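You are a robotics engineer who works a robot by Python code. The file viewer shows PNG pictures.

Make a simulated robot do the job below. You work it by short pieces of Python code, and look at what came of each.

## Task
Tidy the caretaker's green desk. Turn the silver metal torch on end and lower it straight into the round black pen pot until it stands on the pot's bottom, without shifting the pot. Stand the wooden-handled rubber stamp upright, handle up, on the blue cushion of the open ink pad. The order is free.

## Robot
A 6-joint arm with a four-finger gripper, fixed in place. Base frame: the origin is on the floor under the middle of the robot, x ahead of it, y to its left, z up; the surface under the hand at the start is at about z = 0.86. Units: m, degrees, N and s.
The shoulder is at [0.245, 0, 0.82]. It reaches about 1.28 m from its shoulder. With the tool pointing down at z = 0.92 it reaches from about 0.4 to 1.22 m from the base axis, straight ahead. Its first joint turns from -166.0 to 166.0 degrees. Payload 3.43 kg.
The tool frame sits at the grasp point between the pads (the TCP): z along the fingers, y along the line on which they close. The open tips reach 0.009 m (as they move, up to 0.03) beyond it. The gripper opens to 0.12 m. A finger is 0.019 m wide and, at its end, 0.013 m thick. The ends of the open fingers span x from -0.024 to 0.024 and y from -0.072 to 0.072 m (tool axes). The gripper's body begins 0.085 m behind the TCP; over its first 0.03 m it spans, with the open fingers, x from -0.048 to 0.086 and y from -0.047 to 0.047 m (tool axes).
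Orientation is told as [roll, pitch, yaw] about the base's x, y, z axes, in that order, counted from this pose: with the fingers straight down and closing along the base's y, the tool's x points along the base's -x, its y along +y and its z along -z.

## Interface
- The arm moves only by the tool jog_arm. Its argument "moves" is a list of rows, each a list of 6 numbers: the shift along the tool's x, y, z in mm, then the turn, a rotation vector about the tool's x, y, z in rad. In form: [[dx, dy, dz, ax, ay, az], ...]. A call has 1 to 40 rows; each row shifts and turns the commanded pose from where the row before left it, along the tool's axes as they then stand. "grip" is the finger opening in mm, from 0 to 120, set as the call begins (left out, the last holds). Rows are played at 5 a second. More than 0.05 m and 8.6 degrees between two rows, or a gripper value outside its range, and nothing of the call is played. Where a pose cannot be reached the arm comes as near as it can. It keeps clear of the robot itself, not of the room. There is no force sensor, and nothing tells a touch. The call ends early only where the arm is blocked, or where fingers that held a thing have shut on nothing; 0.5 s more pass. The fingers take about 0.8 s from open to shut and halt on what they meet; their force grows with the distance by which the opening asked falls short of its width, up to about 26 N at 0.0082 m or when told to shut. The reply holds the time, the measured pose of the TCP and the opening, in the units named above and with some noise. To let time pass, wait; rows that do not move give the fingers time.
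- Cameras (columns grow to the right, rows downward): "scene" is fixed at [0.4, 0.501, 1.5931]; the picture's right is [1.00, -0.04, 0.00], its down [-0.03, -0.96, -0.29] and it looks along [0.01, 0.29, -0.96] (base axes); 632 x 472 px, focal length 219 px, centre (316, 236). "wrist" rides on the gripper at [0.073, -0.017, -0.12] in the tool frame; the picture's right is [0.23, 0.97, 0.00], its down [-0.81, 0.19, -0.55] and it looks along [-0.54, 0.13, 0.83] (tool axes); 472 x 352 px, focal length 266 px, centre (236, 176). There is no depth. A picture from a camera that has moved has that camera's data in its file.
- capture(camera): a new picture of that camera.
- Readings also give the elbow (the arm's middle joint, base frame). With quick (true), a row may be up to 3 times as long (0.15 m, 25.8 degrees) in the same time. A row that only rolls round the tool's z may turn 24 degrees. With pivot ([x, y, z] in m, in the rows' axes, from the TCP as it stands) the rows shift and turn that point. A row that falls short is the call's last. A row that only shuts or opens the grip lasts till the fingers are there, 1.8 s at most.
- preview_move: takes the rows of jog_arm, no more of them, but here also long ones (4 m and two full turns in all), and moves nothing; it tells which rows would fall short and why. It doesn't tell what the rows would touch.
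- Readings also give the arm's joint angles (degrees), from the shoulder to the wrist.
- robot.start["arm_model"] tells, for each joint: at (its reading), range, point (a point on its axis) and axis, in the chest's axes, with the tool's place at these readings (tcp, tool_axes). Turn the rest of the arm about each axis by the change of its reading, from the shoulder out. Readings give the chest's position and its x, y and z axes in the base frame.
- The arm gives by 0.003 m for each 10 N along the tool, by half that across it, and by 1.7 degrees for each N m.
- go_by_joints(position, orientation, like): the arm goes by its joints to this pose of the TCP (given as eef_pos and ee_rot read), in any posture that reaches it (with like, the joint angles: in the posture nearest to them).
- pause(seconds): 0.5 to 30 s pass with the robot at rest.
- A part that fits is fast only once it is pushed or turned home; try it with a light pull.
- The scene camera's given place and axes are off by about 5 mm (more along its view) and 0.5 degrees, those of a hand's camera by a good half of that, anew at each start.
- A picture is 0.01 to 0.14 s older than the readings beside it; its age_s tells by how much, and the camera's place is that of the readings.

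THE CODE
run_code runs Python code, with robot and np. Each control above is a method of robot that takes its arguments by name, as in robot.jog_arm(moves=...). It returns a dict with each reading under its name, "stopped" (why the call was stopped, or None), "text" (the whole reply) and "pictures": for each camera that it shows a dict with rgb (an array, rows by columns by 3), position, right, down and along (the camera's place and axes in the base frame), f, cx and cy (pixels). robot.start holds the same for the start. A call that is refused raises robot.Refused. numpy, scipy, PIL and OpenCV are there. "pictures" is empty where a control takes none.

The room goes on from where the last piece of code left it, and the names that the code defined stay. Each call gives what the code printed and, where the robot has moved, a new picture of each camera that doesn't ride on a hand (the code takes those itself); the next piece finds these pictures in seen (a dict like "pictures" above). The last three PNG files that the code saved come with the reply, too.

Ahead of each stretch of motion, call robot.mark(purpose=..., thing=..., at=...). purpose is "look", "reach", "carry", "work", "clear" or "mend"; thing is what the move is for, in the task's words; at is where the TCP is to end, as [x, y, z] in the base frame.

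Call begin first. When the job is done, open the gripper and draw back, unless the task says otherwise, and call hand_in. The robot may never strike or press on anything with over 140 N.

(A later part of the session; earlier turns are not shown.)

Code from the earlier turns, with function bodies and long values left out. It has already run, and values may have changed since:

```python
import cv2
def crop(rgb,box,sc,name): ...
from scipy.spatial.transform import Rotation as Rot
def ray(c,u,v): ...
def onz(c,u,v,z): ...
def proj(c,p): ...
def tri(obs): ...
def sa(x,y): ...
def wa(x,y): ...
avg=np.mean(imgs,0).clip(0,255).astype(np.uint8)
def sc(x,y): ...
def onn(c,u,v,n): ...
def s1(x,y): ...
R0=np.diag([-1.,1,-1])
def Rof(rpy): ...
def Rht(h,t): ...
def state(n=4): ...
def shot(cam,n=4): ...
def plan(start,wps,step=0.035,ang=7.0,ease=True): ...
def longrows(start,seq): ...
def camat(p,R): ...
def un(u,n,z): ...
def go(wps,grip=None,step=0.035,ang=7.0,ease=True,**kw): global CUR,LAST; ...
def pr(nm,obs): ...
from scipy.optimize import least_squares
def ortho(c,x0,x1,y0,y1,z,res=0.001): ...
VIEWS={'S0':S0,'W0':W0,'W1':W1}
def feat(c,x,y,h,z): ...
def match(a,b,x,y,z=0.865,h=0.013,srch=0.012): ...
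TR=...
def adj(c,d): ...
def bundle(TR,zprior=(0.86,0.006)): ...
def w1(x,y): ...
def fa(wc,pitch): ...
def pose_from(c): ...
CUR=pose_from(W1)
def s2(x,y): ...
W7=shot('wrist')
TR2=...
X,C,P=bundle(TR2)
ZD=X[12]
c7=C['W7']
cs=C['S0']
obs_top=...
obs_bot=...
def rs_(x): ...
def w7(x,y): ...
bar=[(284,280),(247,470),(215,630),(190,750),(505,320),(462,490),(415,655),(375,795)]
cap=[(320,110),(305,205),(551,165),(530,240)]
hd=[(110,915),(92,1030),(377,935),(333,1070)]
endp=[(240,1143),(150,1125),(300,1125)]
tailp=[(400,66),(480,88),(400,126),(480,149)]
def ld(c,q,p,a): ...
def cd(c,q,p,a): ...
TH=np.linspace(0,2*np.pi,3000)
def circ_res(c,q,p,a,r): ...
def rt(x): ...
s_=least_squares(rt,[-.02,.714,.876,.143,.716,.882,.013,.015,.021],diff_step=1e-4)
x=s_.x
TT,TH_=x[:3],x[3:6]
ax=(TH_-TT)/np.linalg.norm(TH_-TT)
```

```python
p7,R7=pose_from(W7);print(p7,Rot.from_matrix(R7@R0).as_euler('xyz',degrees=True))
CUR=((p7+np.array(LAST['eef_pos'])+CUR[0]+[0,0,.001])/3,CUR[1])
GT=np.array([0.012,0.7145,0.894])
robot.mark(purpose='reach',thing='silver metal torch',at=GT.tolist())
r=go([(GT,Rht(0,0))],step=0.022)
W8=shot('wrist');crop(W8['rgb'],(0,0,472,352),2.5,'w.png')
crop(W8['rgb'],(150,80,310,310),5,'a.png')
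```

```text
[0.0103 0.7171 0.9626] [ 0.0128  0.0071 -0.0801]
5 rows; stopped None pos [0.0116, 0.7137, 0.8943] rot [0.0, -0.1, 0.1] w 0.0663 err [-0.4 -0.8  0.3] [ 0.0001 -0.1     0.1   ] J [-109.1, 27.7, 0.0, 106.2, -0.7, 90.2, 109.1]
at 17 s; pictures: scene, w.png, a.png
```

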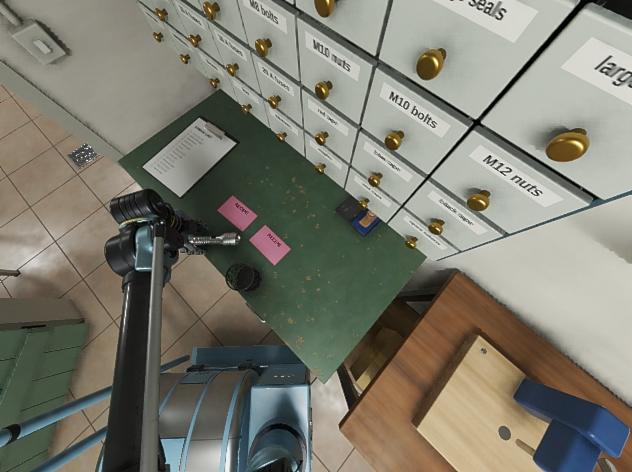

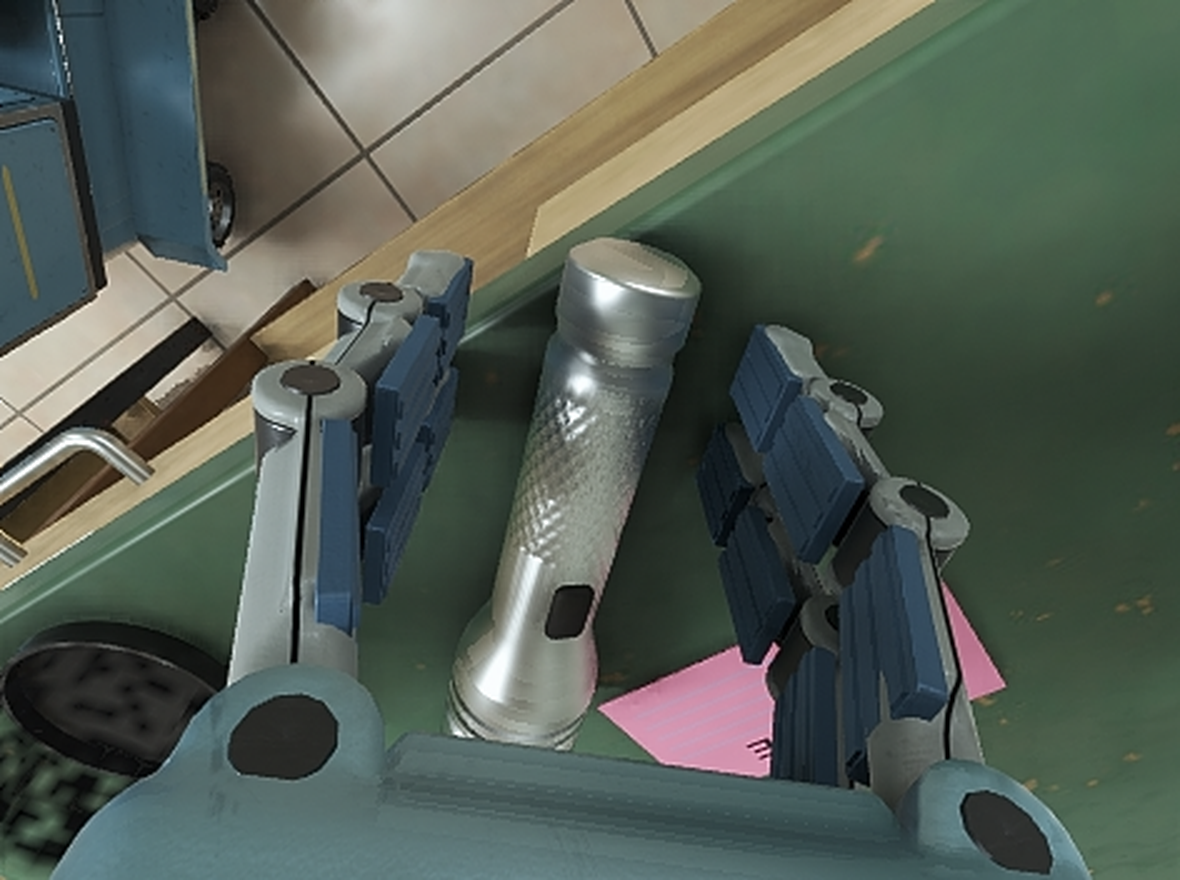

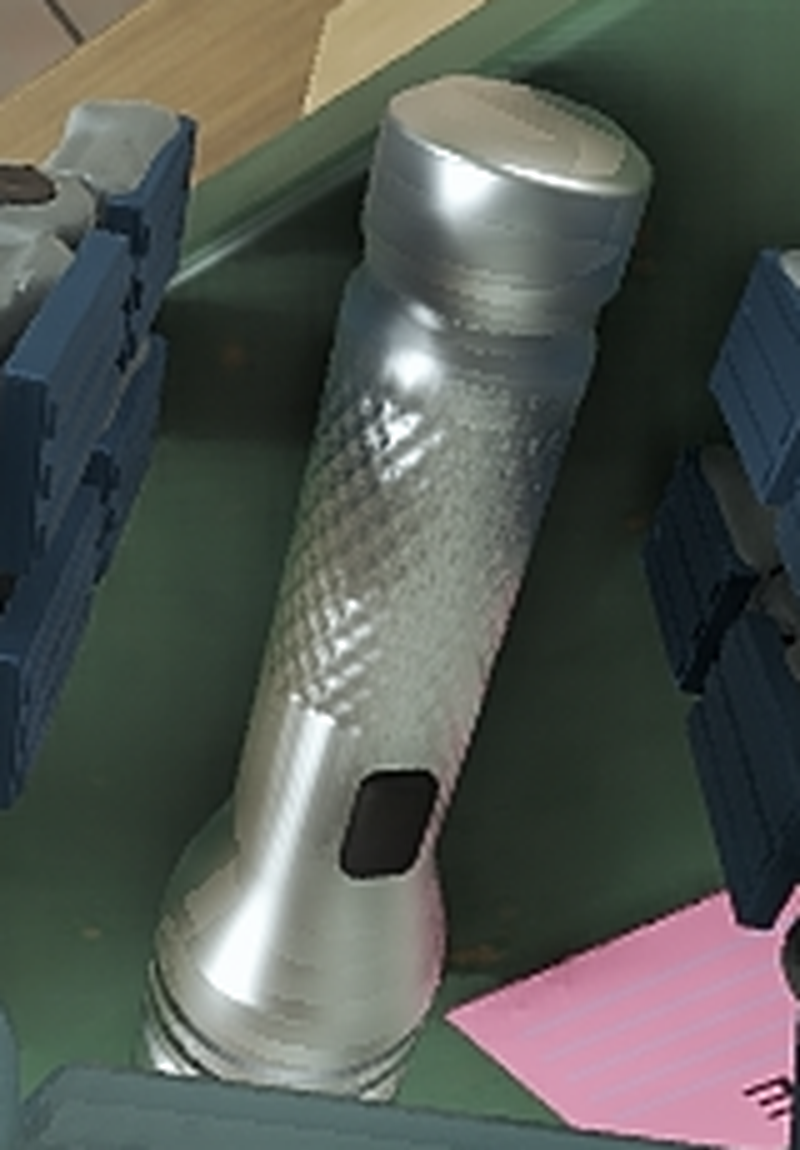

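```python
W8=shot('wrist',10)
VIEWS['W8']=W8
def w8(x,y):return (150+x/5,80+y/5)
TR3=TR+[(True,[('S0',*s2(688,184)),('W7',*w7(386,1029)),('W8',*w8(445,1017))]),(True,[('S0',*s2(940,106)),('W7',*wa(593,691))]),(True,[('S0',*sa(438,230)),('W7',*wa(674,667))]),
(True,[('W7',*wa(780,188)),('W8',*wa(869,249))]),(True,[('W7',*wa(957,227)),('W8',*wa(1104,297))]),(True,[('W7',*w7(188,334)),('W8',*w8(233,354))]),(True,[('W7',*w7(42,938)),('W8',*w8(92,933))]),(True,[('S0',*sa(236,202)),('W8',*wa(1006,685))]),
(False,[('S0',*s2(368,245)),('W7',*w7(328,755)),('W8',*w8(389,824))]),(False,[('S0',*s2(103,280)),('W7',*w7(438,109)),('W8',*w8(520,137))])]
X,C,P=bundle(TR3);print(P[-2:]);ZD=X[12];c7=C['W7'];c8=C['W8'];cs=C['S0']
bar8=[(338,320),(303,480),(268,650),(237,790),(590,370),(545,510),(495,660),(452,790)]
cap8=[(382,125),(365,215),(648,200),(622,280)];hd8=[(150,975),(141,1040),(412,1055)];tail8=[(470,74),(570,100),(480,168),(570,196)]
def rt2(x):
    T,H=x[:3],x[3:6];a=(H-T)/np.linalg.norm(H-T)
    r=[ld(c8,w8(*q),T,a)-x[6] for q in bar8]+[ld(c8,w8(*q),T,a)-x[7] for q in cap8]+[ld(c8,w8(*q),T,a)-x[8] for q in hd8]+[circ_res(c8,w8(*q),T,a,x[7]) for q in tail8]
    r+=[circ_res(c7,w7(*q),H-x[9]*a,a,x[8]) for q in [(140,972),(200,1003),(270,1015),(335,1002)]]+[circ_res(c8,w8(*q),H-x[9]*a,a,x[8]) for q in [(170,1020),(215,1060),(390,1066)]]
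    return np.r_[rt(x),np.array(r)*1000]
s_=least_squares(rt2,[-.02,.714,.876,.143,.716,.882,.013,.015,.021,.03],diff_step=1e-4);x=s_.x;print(x,s_.fun.round(1))
TT,TH_=x[:3],x[3:6];ax=(TH_-TT)/np.linalg.norm(TH_-TT);print(np.linalg.norm(TH_-TT),np.degrees(np.arcsin(ax[2])),np.degrees(np.arctan2(ax[1],ax[0])))
p8,R8=pose_from(W8);print(p8)
```

```text
scene [ 0.0008  0.0007  0.0062  0.002  -0.0008 -0.0056] 
wrist [-0.0022 -0.0044 -0.0013  0.002  -0.0046 -0.0002] 
z 0.8591406767423765 0.0014099737637305698 fing [-0.0014  0.0001 -0.0005  0.0019] rms 3.3405683338107246 max 37.14708605268285
[0.0028 0.0024 0.0018 0.0033 0.0041 0.0023 0.0005 0.0011 0.0011 0.0028 0.0027 0.0017]
[[ 0.0675  0.7198  0.8911]
 [-0.0201  0.7145  0.8755]]
[-0.0212  0.7146  0.8773  0.1427  0.7147  0.8785  0.0146  0.0145  0.0218  0.0293] [ 0.1 -0.1 -0.2 -0.  -0.2  0.4  0.4  0.4 -0.  -0.5  0.2  0.2  0.3 -0.2 -0.2 -0.7 -0.3 -0.1 -0.1  0.5  0.3  0.4  0.7  1.2 -1.5 -0.8  0.1  0.2 -0.1
 -0.  -0.5 -0.2 -0.1  0.   0.1 -0.2 -0.4 -0.2  0.  -0.5  0.5  0.9  0.6  0.1  0.6  0.1 -0.8 -0.7 -0.2  1.   0.6  1.1]
0.1638563547141501 0.4229910433457185 0.020747564311167015
[0.0107 0.7143 0.8947]
at 17 s; pictures: none, as the robot has not moved
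```

```python
TR3[-3]=(True,[('S0',*sa(313,127)),('W8',*wa(1006,685))])
X,C,P=bundle(TR3);print(P[-2:]);ZD=X[12];c7=C['W7'];c8=C['W8'];cs=C['S0']
s_=least_squares(rt2,[-.02,.714,.876,.143,.716,.882,.013,.015,.021,.03],diff_step=1e-4);x=s_.x;print(x,s_.fun.round(1))
TT,TH_=x[:3],x[3:6];ax=(TH_-TT)/np.linalg.norm(TH_-TT);print(np.linalg.norm(TH_-TT),np.degrees(np.arcsin(ax[2])),np.degrees(np.arctan2(ax[1],ax[0])));TX=x.copy()
r=robot.jog_arm(moves=[[0]*6],grip=16);print(r['text'])
W9=shot('wrist',6);crop(W9['rgb'],(0,0,472,352),2.5,'w.png')
```

```text
scene [ 0.0007  0.0005  0.0059  0.0021 -0.0019 -0.0078] 
wrist [-0.0025 -0.0039 -0.0018  0.0029 -0.0023  0.0001] 
z 0.859257128369941 0.001392318003285732 fing [-0.0015  0.0001 -0.0005  0.0013] rms 0.3642798312382743 max 1.6004990487330892
[0.0028 0.0024 0.0018 0.0032 0.0039 0.0023 0.0005 0.001  0.0011 0.0028 0.0025 0.0017]
[[ 0.0669  0.7198  0.8924]
 [-0.0203  0.7145  0.8771]]
[-0.0214  0.7147  0.8786  0.1419  0.7149  0.8794  0.0146  0.0144  0.0218  0.0292] [ 0.  -0.2 -0.2 -0.1 -0.2  0.4  0.4  0.4 -0.1 -0.6  0.2  0.2  0.2 -0.2 -0.2 -0.7 -0.3 -0.1 -0.1  0.5  0.3  0.4  0.7  1.2 -1.4 -0.5  0.2  0.2 -0.
  0.  -0.6 -0.3 -0.1  0.   0.1 -0.1 -0.4 -0.3  0.1 -0.5  0.4  0.8  0.6  0.1  0.6  0.  -0.8 -0.8 -0.2  1.1  0.7  1.2]
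0.16330178548143173 0.2823805498596516 0.0679859144218779
time_s: 18.4
eef_pos: [0.0114, 0.7137, 0.8942]
ee_rot: [0.0, 0.0, 0.1]
gripper_width: 0.0296
joint angles: [-109.1, 27.7, 0.0, 106.2, -0.7, 90.2, 109.1]
elbow: [0.1683, 0.2167, 1.2577]
joints allow a turn about the tool's z of: [60.0, -280.0]
chest position: [0.2566, 0.0, 0.8164]
chest axes: [[0.9999, 0.0, -0.0132], [0.0, 1.0, 0.0], [0.0132, 0.0, 0.9999]]
at 18 s; pictures: scene, w.png
```

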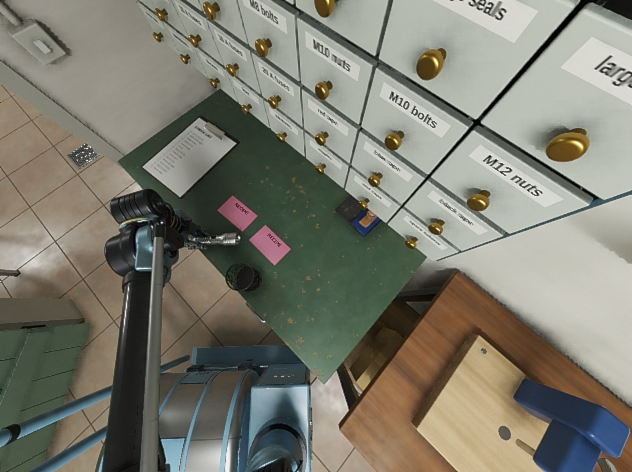

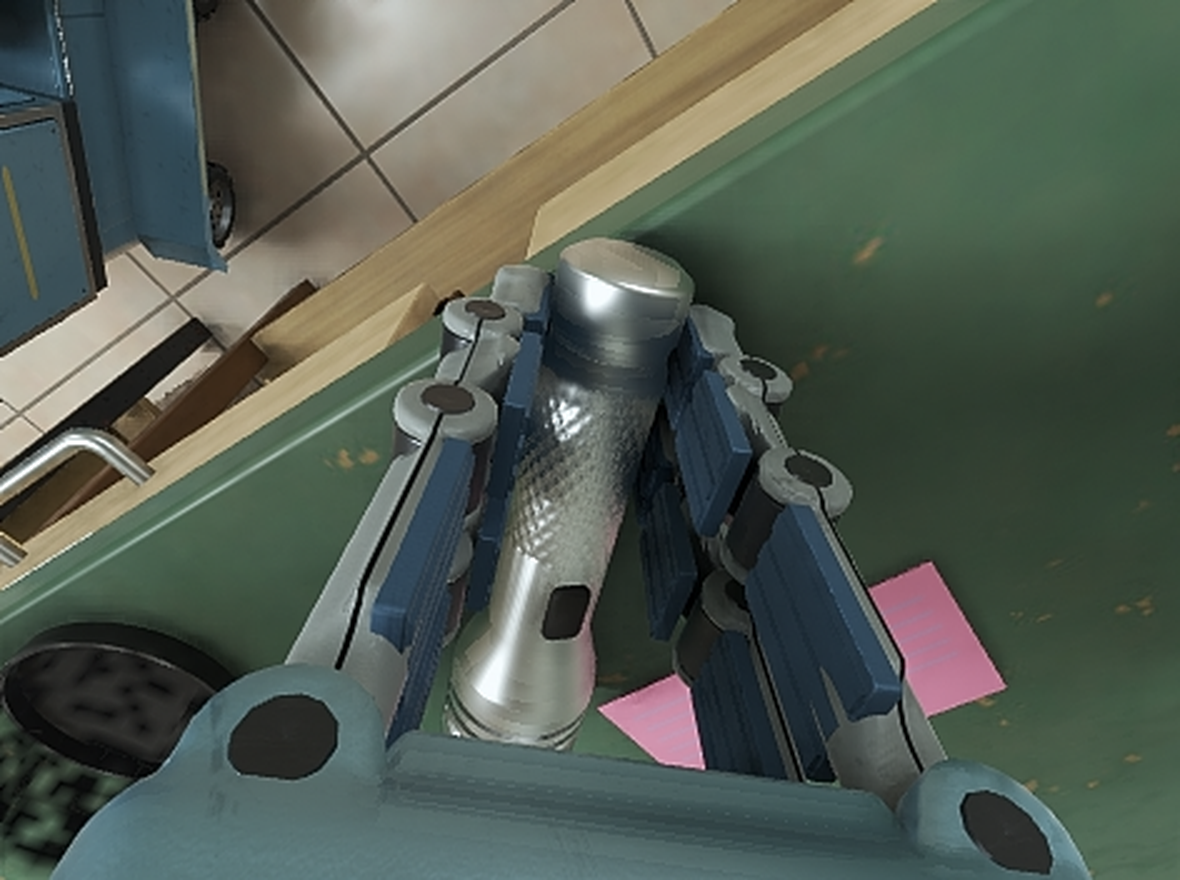

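```python
obs_top=[(c7,wa(*q)) for q in [(0,682),(60,680),(130,696),(175,725),(40,822),(80,831)]]+[(C['W0'],(372+a/10,b/10)) for a,b in [(550,20),(570,170),(660,275),(830,322),(950,312)]]+[(cs,s2(*q)) for q in [(503,690),(550,565),(670,515),(560,803)]]
obs_bot=[(c7,wa(*q)) for q in [(180,498),(235,506),(135,511)]]+[(C['W0'],(372+a/10,b/10)) for a,b in [(145,20),(175,140),(260,228)]]+[(cs,s2(*q)) for q in [(905,700),(750,843),(860,800)]]+[(c8,wa(*q)) for q in [(100,621),(170,634),(45,628)]]
s_=least_squares(rs_,[.185,.583,.95,.041,.041]);print('pot',s_.x);POT=s_.x[:2]
HT=np.array([-0.131,0,0.0145])
Rf=Rht(-20,-90.5)
def tcp_for(zhead,R=Rf):return np.r_[POT,zhead]-R@HT
OV=tcp_for(0.968);print(OV)
wps=[((0.014,0.713,0.95),Rht(0,-2)),((0.085,0.665,1.08),Rht(-8,-42)),(OV+[-0.018,0.010,0.022],Rht(-19,-86)),(OV,Rf)]
rows,pp,rr=plan(CUR,wps,0.03,6.5)
for p,q in zip(pp,rr):
    h=p+q.apply(HT);print(p,h,round(np.linalg.norm(h[:2]-POT),3))
print(robot.preview_move(moves=rows+longrows((OV,Rf),[(tcp_for(.86),Rf),(tcp_for(.86)-0.08*Rf[:,2]+[0,0,.01],Rf),(tcp_for(.86)-0.12*Rf[:,2]+[0,0,.08],Rf)]))['text'])
```

```text
pot [0.1841 0.5823 0.9523 0.044  0.0424]
[0.1988 0.5769 1.0989]
[0.012  0.7145 0.894 ] [0.143  0.7145 0.8795] 0.138
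[0.0122 0.7144 0.9092] [0.143  0.7144 0.8935] 0.138
[0.0133 0.7135 0.938 ] [0.1438 0.7135 0.92  ] 0.137
[0.0156 0.7119 0.9628] [0.1447 0.7106 0.9365] 0.134
[0.0219 0.7077 0.9869] [0.1475 0.7041 0.9472] 0.127
[0.0317 0.7013 1.0104] [0.1524 0.6955 0.9576] 0.118
[0.044  0.6932 1.0322] [0.1582 0.6855 0.9671] 0.106
[0.0575 0.6842 1.0516] [0.1641 0.6747 0.9747] 0.095
[0.0712 0.6748 1.0675] [0.1689 0.6639 0.9798] 0.083
[0.084  0.6658 1.0792] [0.1717 0.6537 0.9816] 0.072
[0.0958 0.6567 1.0879] [0.1728 0.6449 0.9816] 0.064
[0.1078 0.6465 1.096 ] [0.1733 0.6357 0.9822] 0.055
[0.12   0.6357 1.1034] [0.1734 0.6262 0.9833] 0.045
[0.1327 0.6244 1.1099] [0.1734 0.6168 0.9848] 0.036
[0.1459 0.6131 1.1151] [0.1735 0.6077 0.9863] 0.028
[0.1597 0.6019 1.1188] [0.1739 0.5992 0.9878] 0.02
[0.1742 0.5913 1.1207] [0.175  0.5916 0.9889] 0.013
[0.19   0.5815 1.1123] [0.1799 0.5852 0.9809] 0.005
[0.1988 0.5769 1.0989] [0.1841 0.5823 0.968 ] 0.0
every row is in reach
at 18 s; pictures: scene
```

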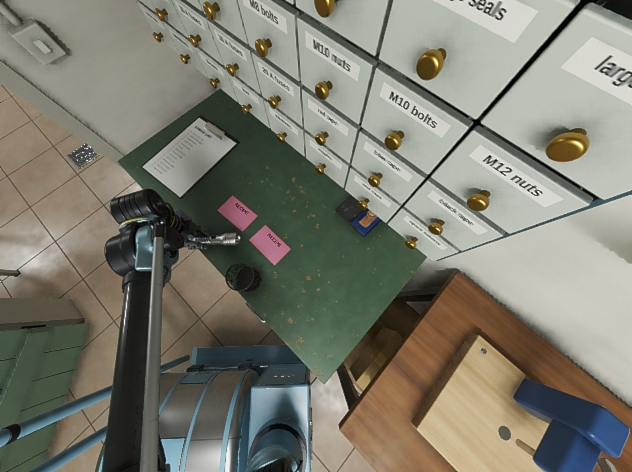

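```python
wps=[((0.014,0.713,0.95),Rht(0,-2)),((0.08,0.672,1.105),Rht(-8,-42)),(OV+[-0.018,0.010,0.025],Rht(-19,-86)),(OV,Rf)]
robot.mark(purpose='carry',thing='silver metal torch',at=tcp_for(0.862).tolist())
r=go(wps,step=0.03,ang=6.5)
W10=shot('wrist',6);crop(W10['rgb'],(0,0,472,352),2.5,'w.png')
S10=shot('scene',8);crop(S10['rgb'],(180,225,280,310),11,'b.png')
p10,R10=pose_from(W10);print(p10,p10+R10@HT)
print('head',(proj(cs,p10+R10@HT)-[180,225])*11,'tail',(proj(cs,p10+R10@[.032,0,.016])-[180,225])*11,'rim',(proj(cs,np.r_[POT,.952])-[180,225])*11)
```

```text
18 rows; stopped None pos [0.1988, 0.5759, 1.0993] rot [-137.5, 89.4, -157.1] w 0.0296 err [-0.0088 -1.0042  0.4315] [-0.4009  0.0831  0.4018] J [-71.1, 4.1, 0.0, 119.0, 89.7, 89.1, 90.1]
[0.1995 0.5741 1.098 ] [0.1847 0.5785 0.9671]
head [639.2597 568.1467] tail [348.9288 464.2119] rim [657.9346 560.3594]
at 23 s; pictures: scene, w.png, b.png
```

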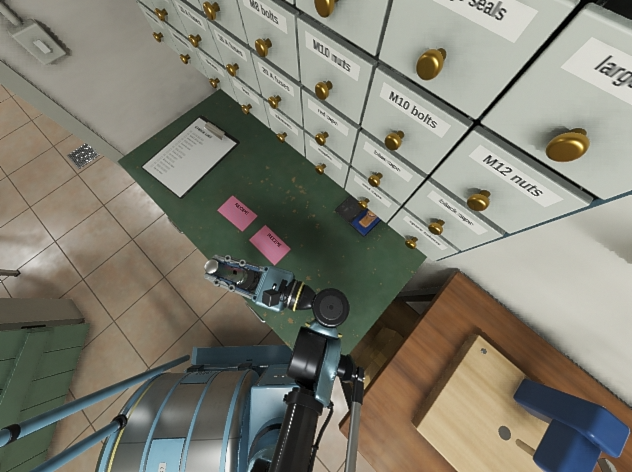

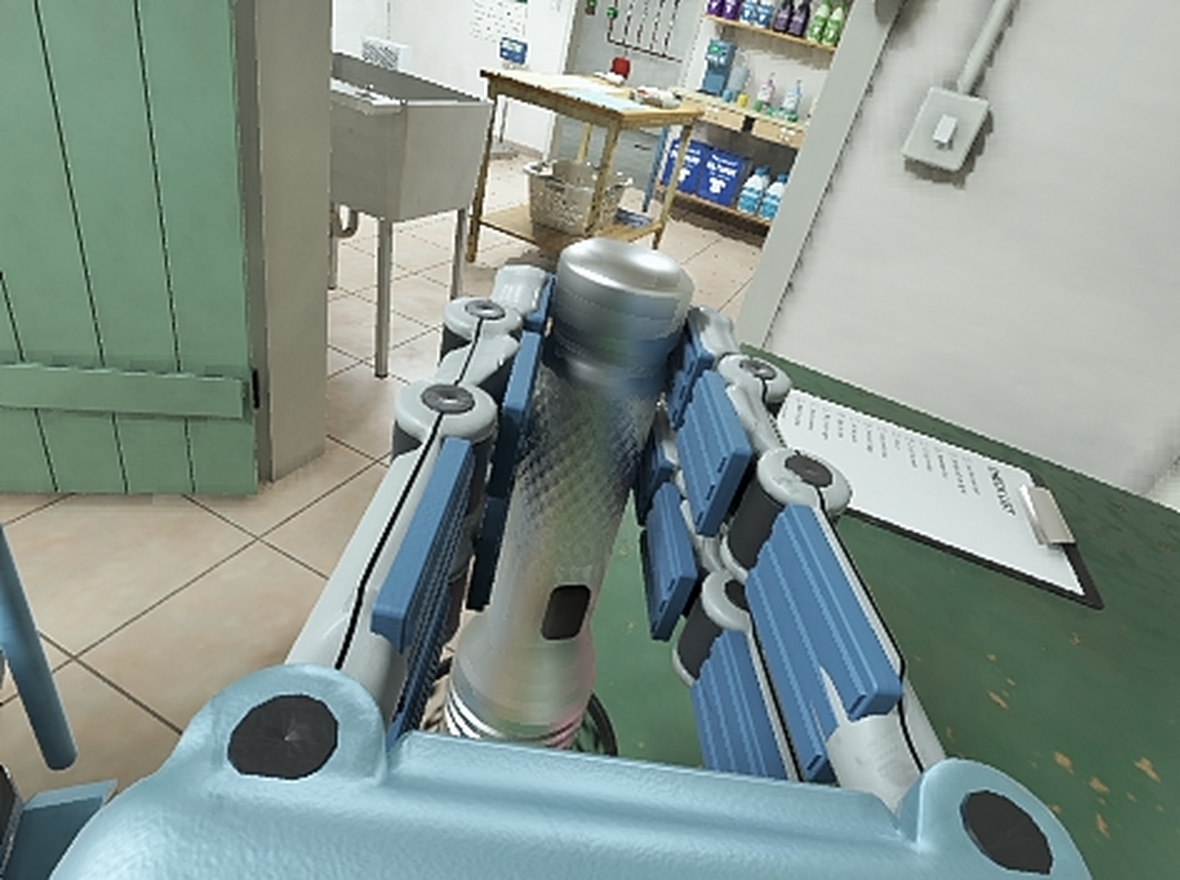

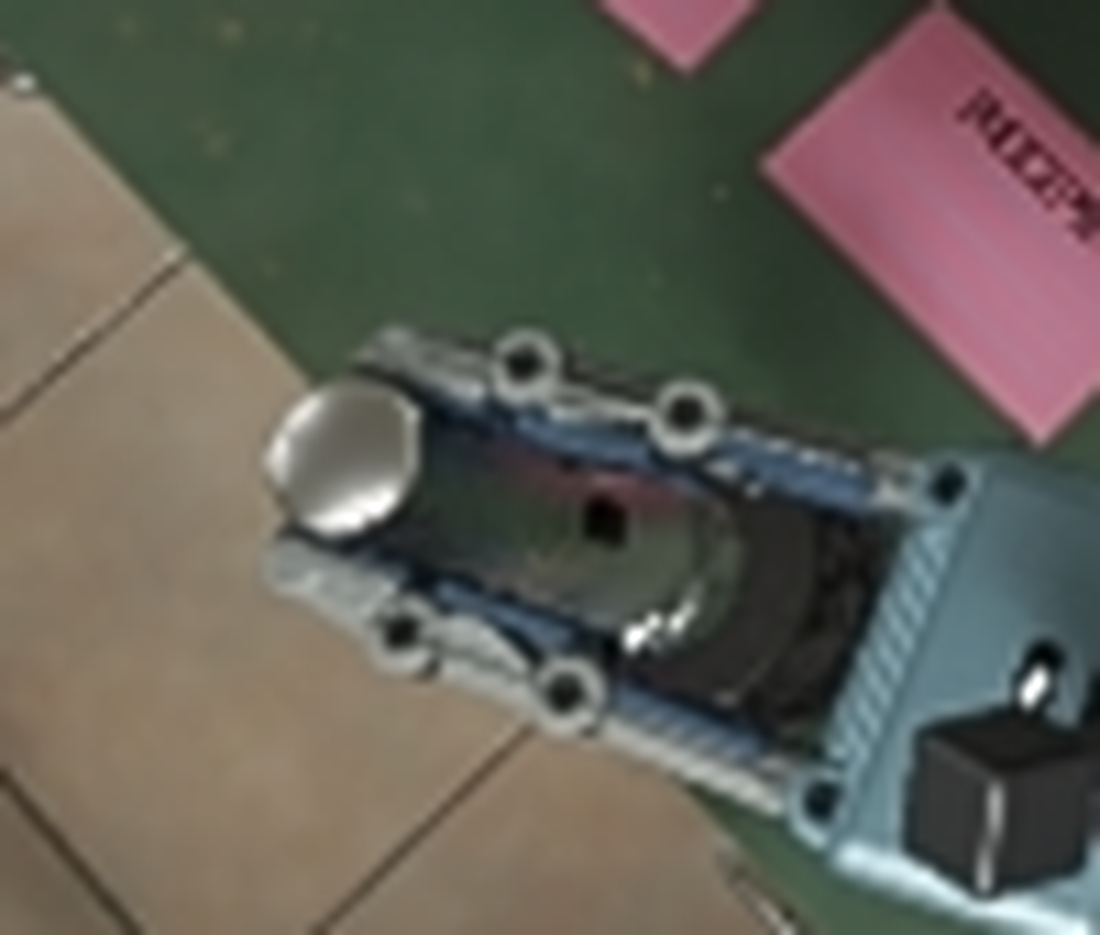

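```python
c10=adj(W10,X[6:12])
print([np.linalg.norm(onz(c10,*wa(*q),.952)[:2]-POT) for q in [(618,748),(597,697),(423,715)]])
HT=np.array([-0.131,0,0.011]);Rf2=Rht(-20,-92)
off=np.array([0,0.002,0])
A1=tcp_for(0.955,Rf2)+off;A2=tcp_for(0.873,Rf2)+off;A3=tcp_for(0.861,Rf2)+off
rows=longrows(CUR,[(A1,Rf2)])+plan((A1,Rf2),[(A2,Rf2)],0.018,ease=False)[0]+plan((A2,Rf2),[(A3,Rf2)],0.0041,ease=False)[0]
print(robot.preview_move(moves=rows)['text'])
r=robot.jog_arm(moves=rows);LAST=r;CUR=(A3,Rf2);print(r['text'],A3)
W11=shot('wrist',6);crop(W11['rgb'],(0,0,472,352),2.5,'w.png')
S11=shot('scene',8);crop(S11['rgb'],(180,225,280,310),11,'b.png')
p11,R11=pose_from(W11);print(p11,p11+R11@HT,np.degrees(Rot.from_matrix(R11@Rf2.T).as_rotvec()))
```

```text
[np.float64(0.04096060302537373), np.float64(0.04313417200767308), np.float64(0.03343451237822718)]
every row is in reach
time_s: 24.8
eef_pos: [0.2012, 0.5773, 0.9935]
ee_rot: [-174.7, 87.6, 165.6]
gripper_width: 0.0296
joint angles: [-71.0, 13.4, 0.0, 135.5, 91.7, 89.3, 90.0]
elbow: [0.2809, 0.1083, 1.3044]
joints allow a turn about the tool's z of: [80.0, -260.0]
chest position: [0.2566, -0.0001, 0.8164]
chest axes: [[0.9999, 0.0, -0.0132], [0.0, 1.0, 0.0003], [0.0132, -0.0003, 0.9999]] [0.1987 0.5789 0.9915]
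[0.2018 0.5771 0.994 ] [0.1859 0.5818 0.8635] [-0.2278  0.5212  0.3485]
at 25 s; pictures: scene, w.png, b.png
```

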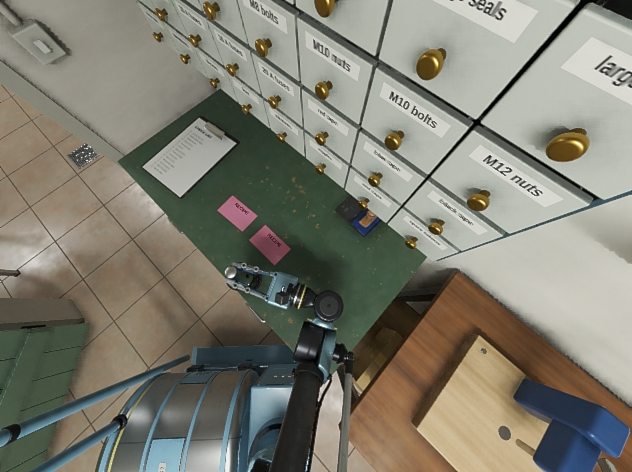

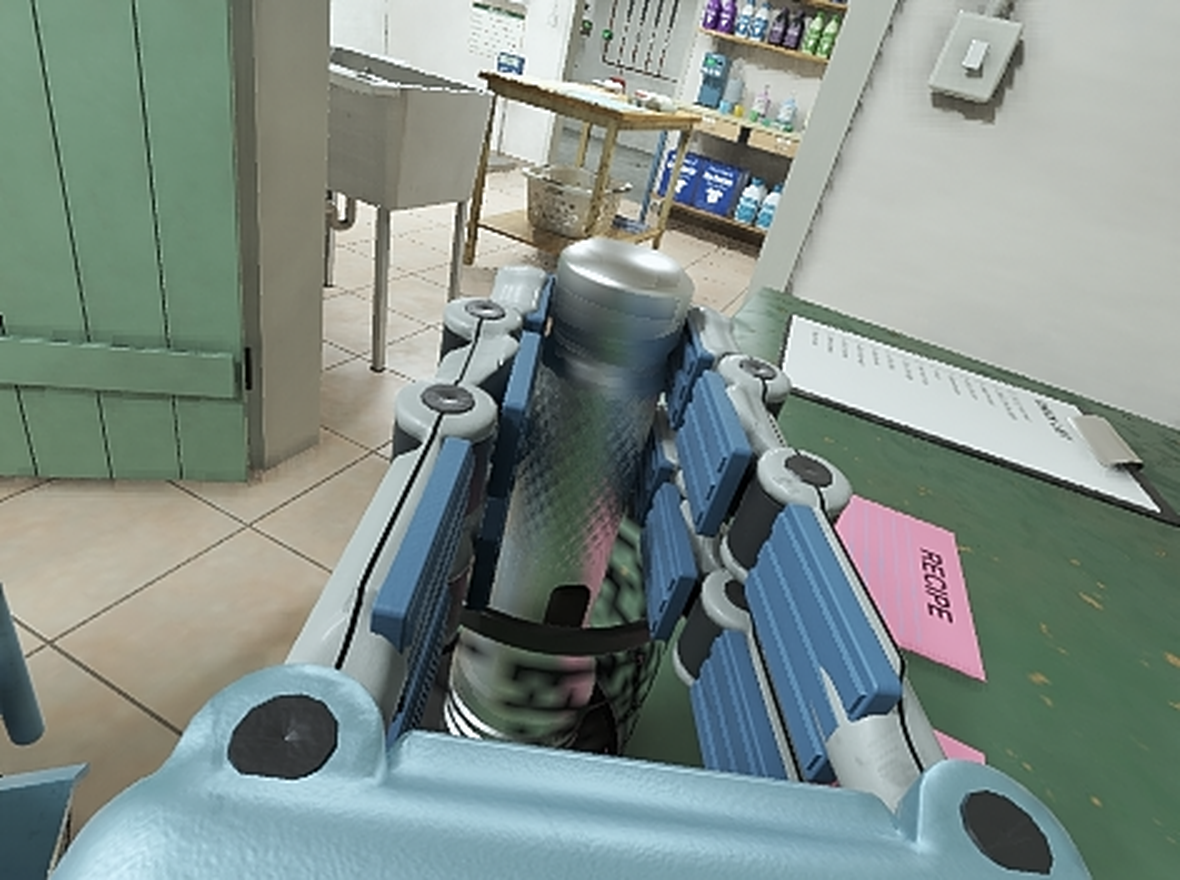

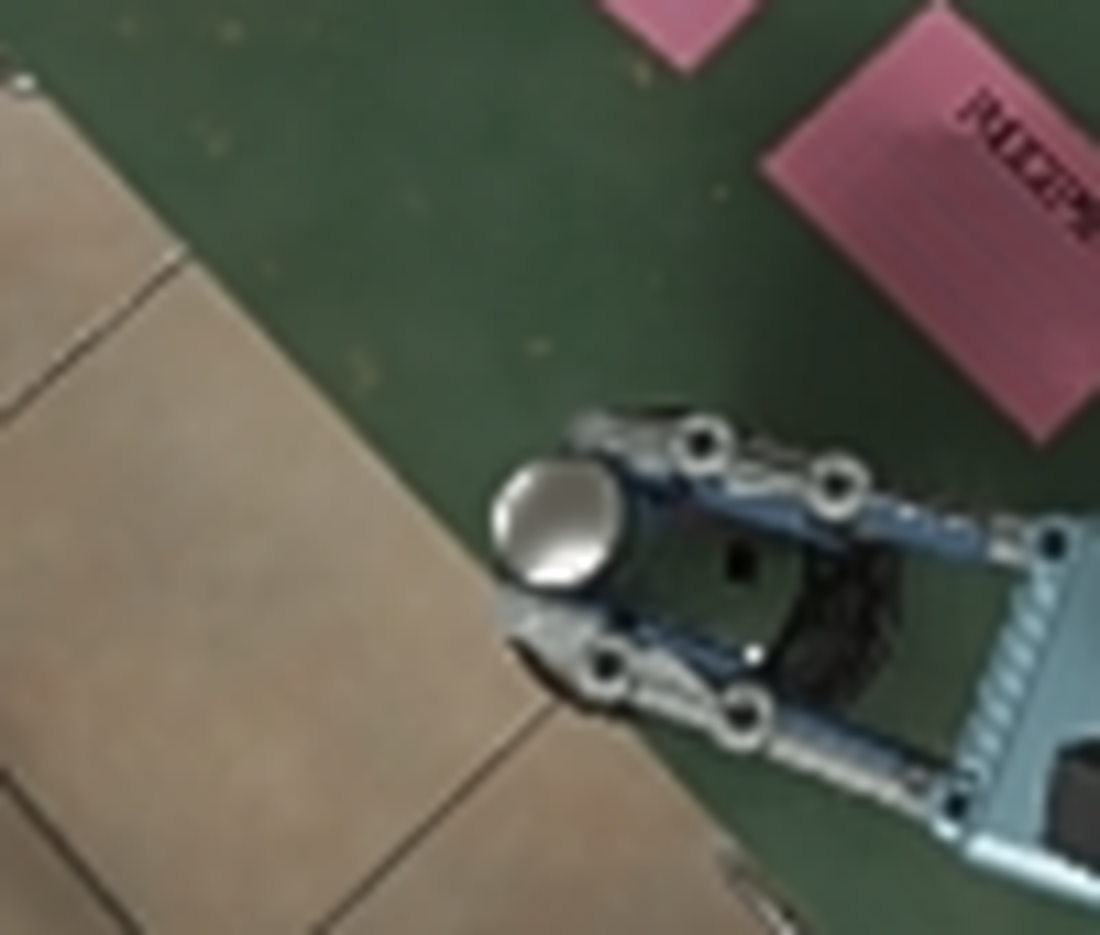

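```python
W12=shot('wrist',10);p12,R12=pose_from(W12);print(p12,np.degrees(Rot.from_matrix(R12@Rf2.T).as_rotvec()))
for nm,w_ in [('9',W9),('10',W10),('12',W12)]:
    g=w_['rgb'].astype(float).mean(-1)
    print(nm,'button top',g[230:239,225:232].mean(1).round(),'joint',g[151:158,177:181].mean(1).round())
c12=adj(W12,X[6:12])
im=np.hstack([w_['rgb'][85:305,160:290] for w_ in (W10,W12)]);crop(im,(0,0,260,220),5,'a.png')
for z in [.948,.952,.956]:print(z,[round(float(np.linalg.norm(onz(c12,*wa(*q),z)[:2]-POT)),4) for q in [(470,608),(560,628),(645,621)]])
print('tail',(proj(cs,p12+R12@[.032,0,.0175])-[180,225])*11)
```

```text
[0.2018 0.5771 0.994 ] [-0.2278  0.5212  0.3485]
9 button top [133. 129. 131. 156.  31.  10.  25.  23.  24.] joint [125. 107.  99.  48.  54.  54.  54.]
10 button top [103. 105. 104. 122.  14.   7.  17.  17.  21.] joint [203. 213. 187.  88. 103.  79.  74.]
12 button top [76. 77. 78. 90.  7.  4. 11. 10. 14.] joint [196. 207. 180.  86. 101.  80.  73.]
0.948 [0.0326, 0.0289, 0.0327]
0.952 [0.0359, 0.0326, 0.0346]
0.956 [0.0392, 0.0364, 0.0369]
tail [562.0212 519.9227]
at 25 s; pictures: a.png
```

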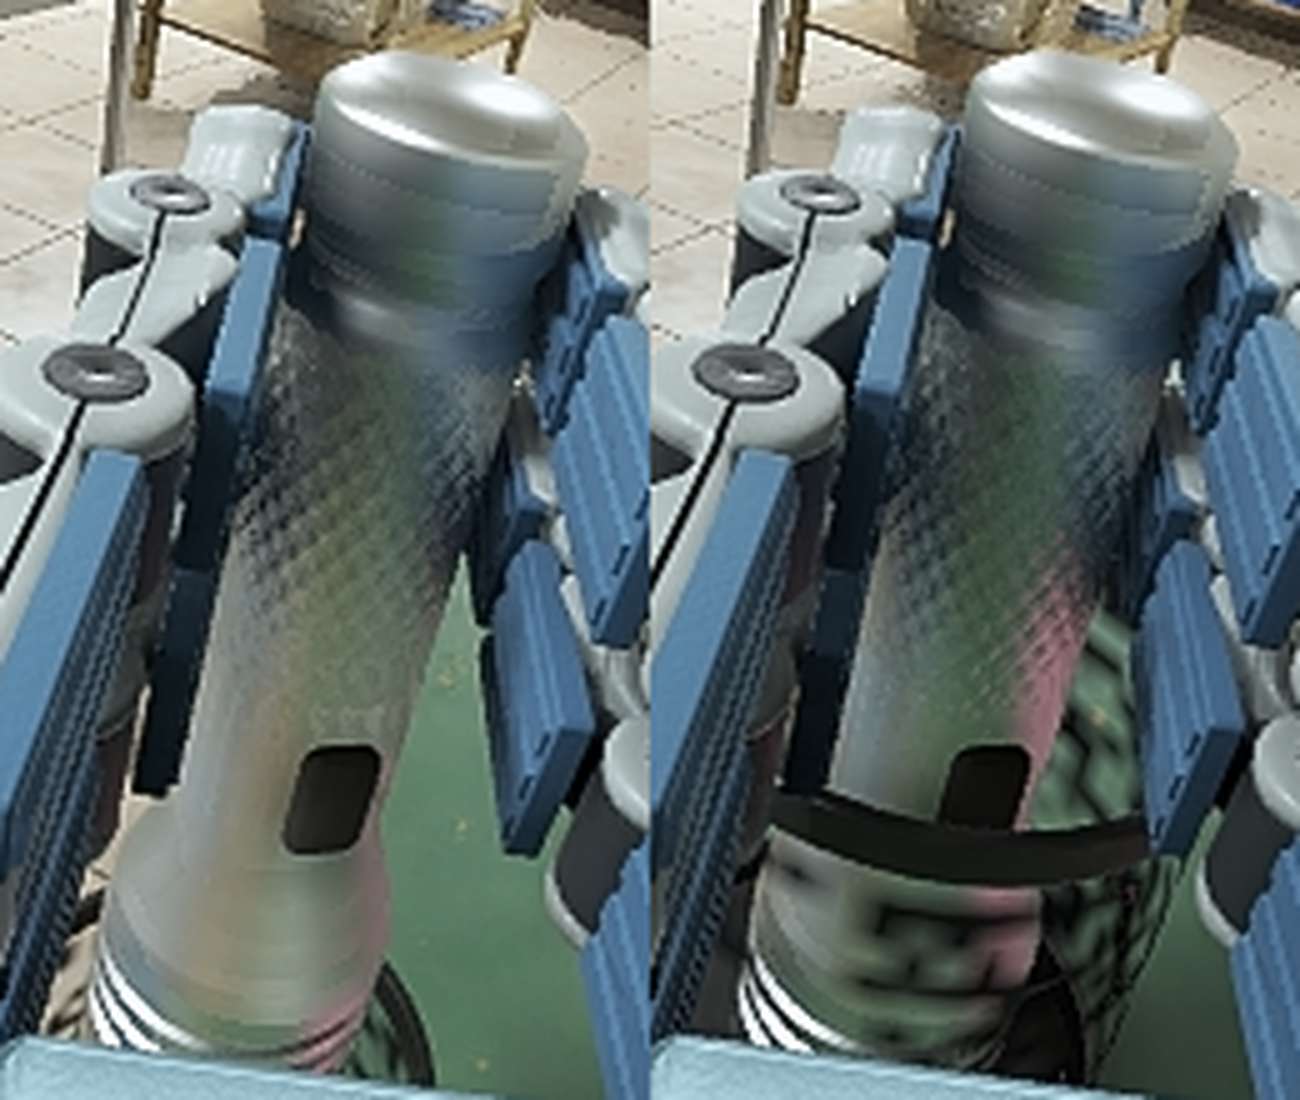

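```python
r=go([(A3-[0,0,0.002],Rf2)],ease=False)
W13=shot('wrist',6);p13,R13=pose_from(W13);print(p13)
for nm,w_ in [('12',W12),('13',W13)]:
    g=w_['rgb'].astype(float).mean(-1)
    print(nm,'button top',g[230:239,225:232].mean(1).round(),'rim',g[244:263,208:212].mean(1).round())
def shift(a,b,box):
    f=lambda w:cv2.resize(w['rgb'][box[1]:box[3],box[0]:box[2]].astype('f4').mean(-1),None,fx=8,fy=8,interpolation=cv2.INTER_CUBIC)
    m=cv2.matchTemplate(f(b),f(a)[40:-40,40:-40],cv2.TM_CCOEFF_NORMED);return (np.array(cv2.minMaxLoc(m)[3])-40)/8
print('far',shift(W12,W13,(190,10,310,90)),'card',shift(W12,W13,(360,205,450,290)),'tail',shift(W12,W13,(222,92,280,135)))
im=np.hstack([w_['rgb'][85:305,160:290] for w_ in (W12,W13)]);crop(im,(0,0,260,220),5,'a.png')
```

```text
1 rows; stopped None pos [0.2015, 0.577, 0.9932] rot [-177.5, 87.4, 162.7] w 0.0296 err [ 2.764  -1.9307  3.6637] [0.0968 0.6004 0.202 ] J [-70.9, 13.5, 0.0, 135.8, 91.9, 89.3, 89.9]
[0.2031 0.5757 0.9934]
12 button top [76. 77. 78. 90.  7.  4. 11. 10. 14.] rim [76. 75. 76. 71. 17. 16. 19. 22. 22. 22. 21. 22. 22. 22. 19. 22. 88. 92. 79.]
13 button top [76. 78. 79. 91.  8.  4. 12. 10. 14.] rim [75. 77. 78. 24. 19. 22. 22. 21. 21. 22. 21. 22. 22. 20. 18. 82. 93. 80. 71.]
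far [-0.375  1.125] card [-0.25   0.625] tail [0. 0.]
at 25 s; pictures: scene, a.png
```

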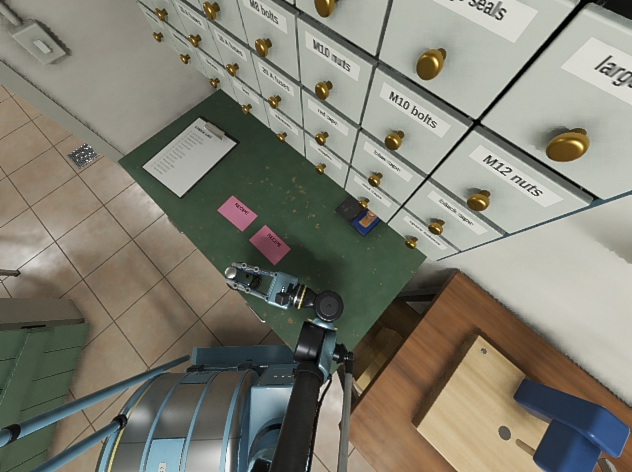

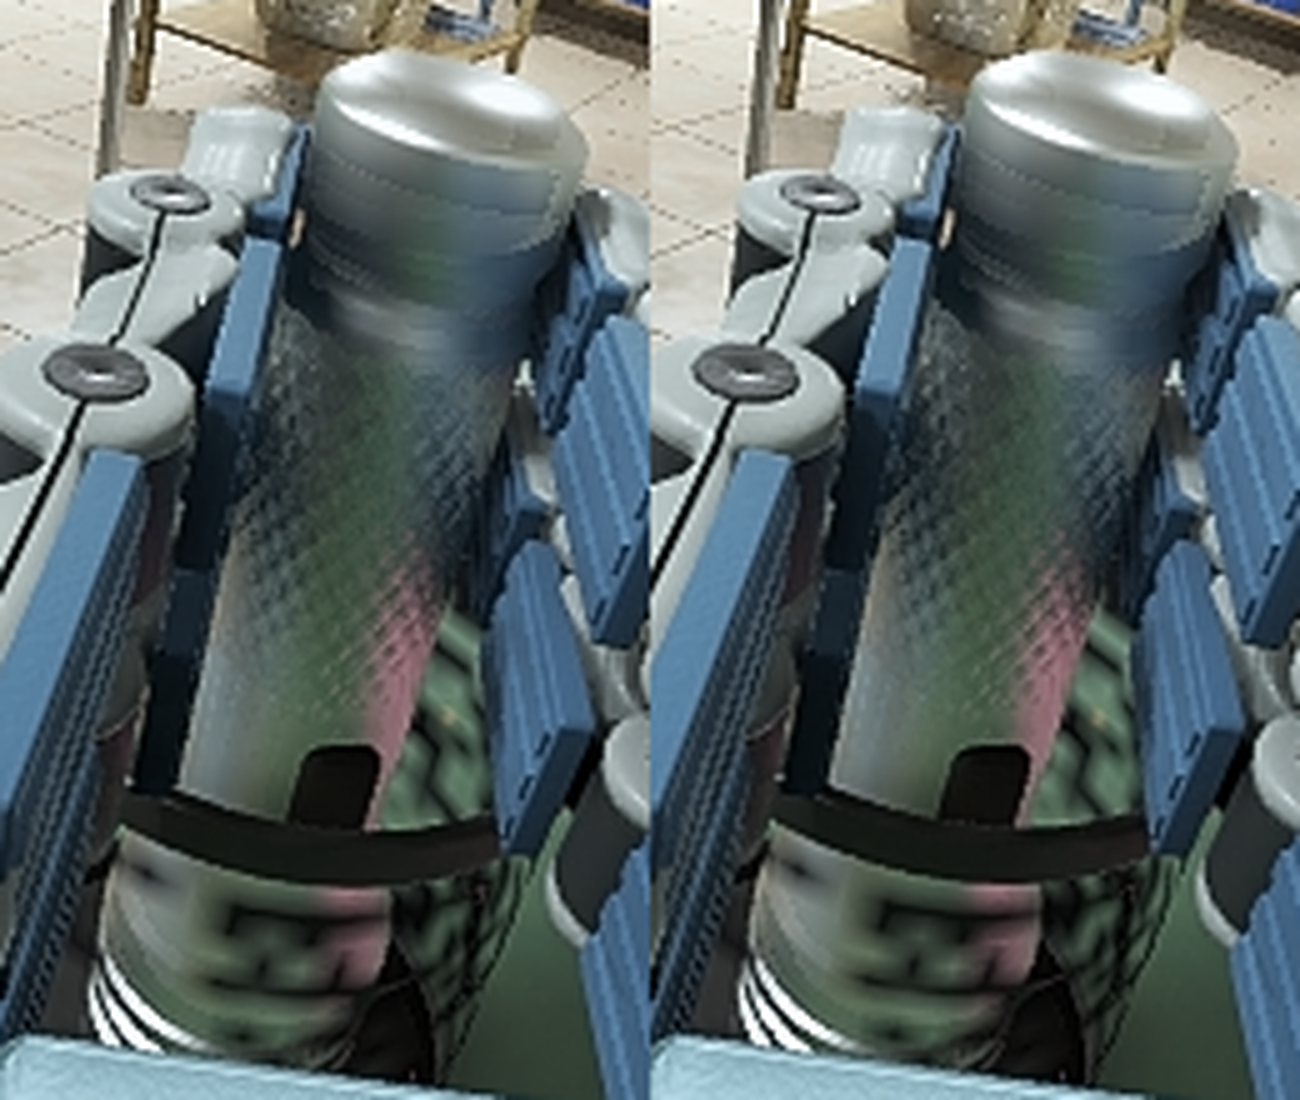

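```python
ah=Rf2[:,2].copy();ah[2]=0
END=A3-0.11*ah+[0,0,0.045]
robot.mark(purpose='clear',thing='silver metal torch',at=END.tolist())
A4=A3+[0,0,0.001]
r=robot.jog_arm(moves=longrows(CUR,[(A4,Rf2)])+[[0]*6],grip=75);CUR=(A4,Rf2);print(r['gripper_width'],r['eef_pos'],r['stopped'])
W14=shot('wrist');sh=shift(W13,W14,(222,92,280,135));print('tail shift',sh);crop(W14['rgb'],(0,0,472,352),2,'a.png')
if r['gripper_width']>0.065 and not r['stopped']:
    r=go([(A4-0.055*ah+[0,0,0.006],Rf2),(END,Rf2)],step=0.028)
W15=shot('wrist');crop(W15['rgb'],(0,0,472,352),2.5,'w.png')
S15=shot('scene',8);crop(np.vstack([avg[180:310,170:410],S15['rgb'][180:310,170:410]]),(0,0,240,260),5,'b.png')
```

```text
0.075 [0.199, 0.5777, 0.9918] None
tail shift [ 0.375 -2.375]
6 rows; stopped None pos [0.3023, 0.54, 1.0353] rot [178.3, 87.8, 158.5] w 0.075 err [ 0.2608 -1.3314 -1.2363] [0.1291 0.1649 0.1989] J [-59.2, 10.3, 0.0, 128.7, 91.4, 101.0, 89.9]
at 29 s; pictures: scene, a.png, w.png, b.png
```

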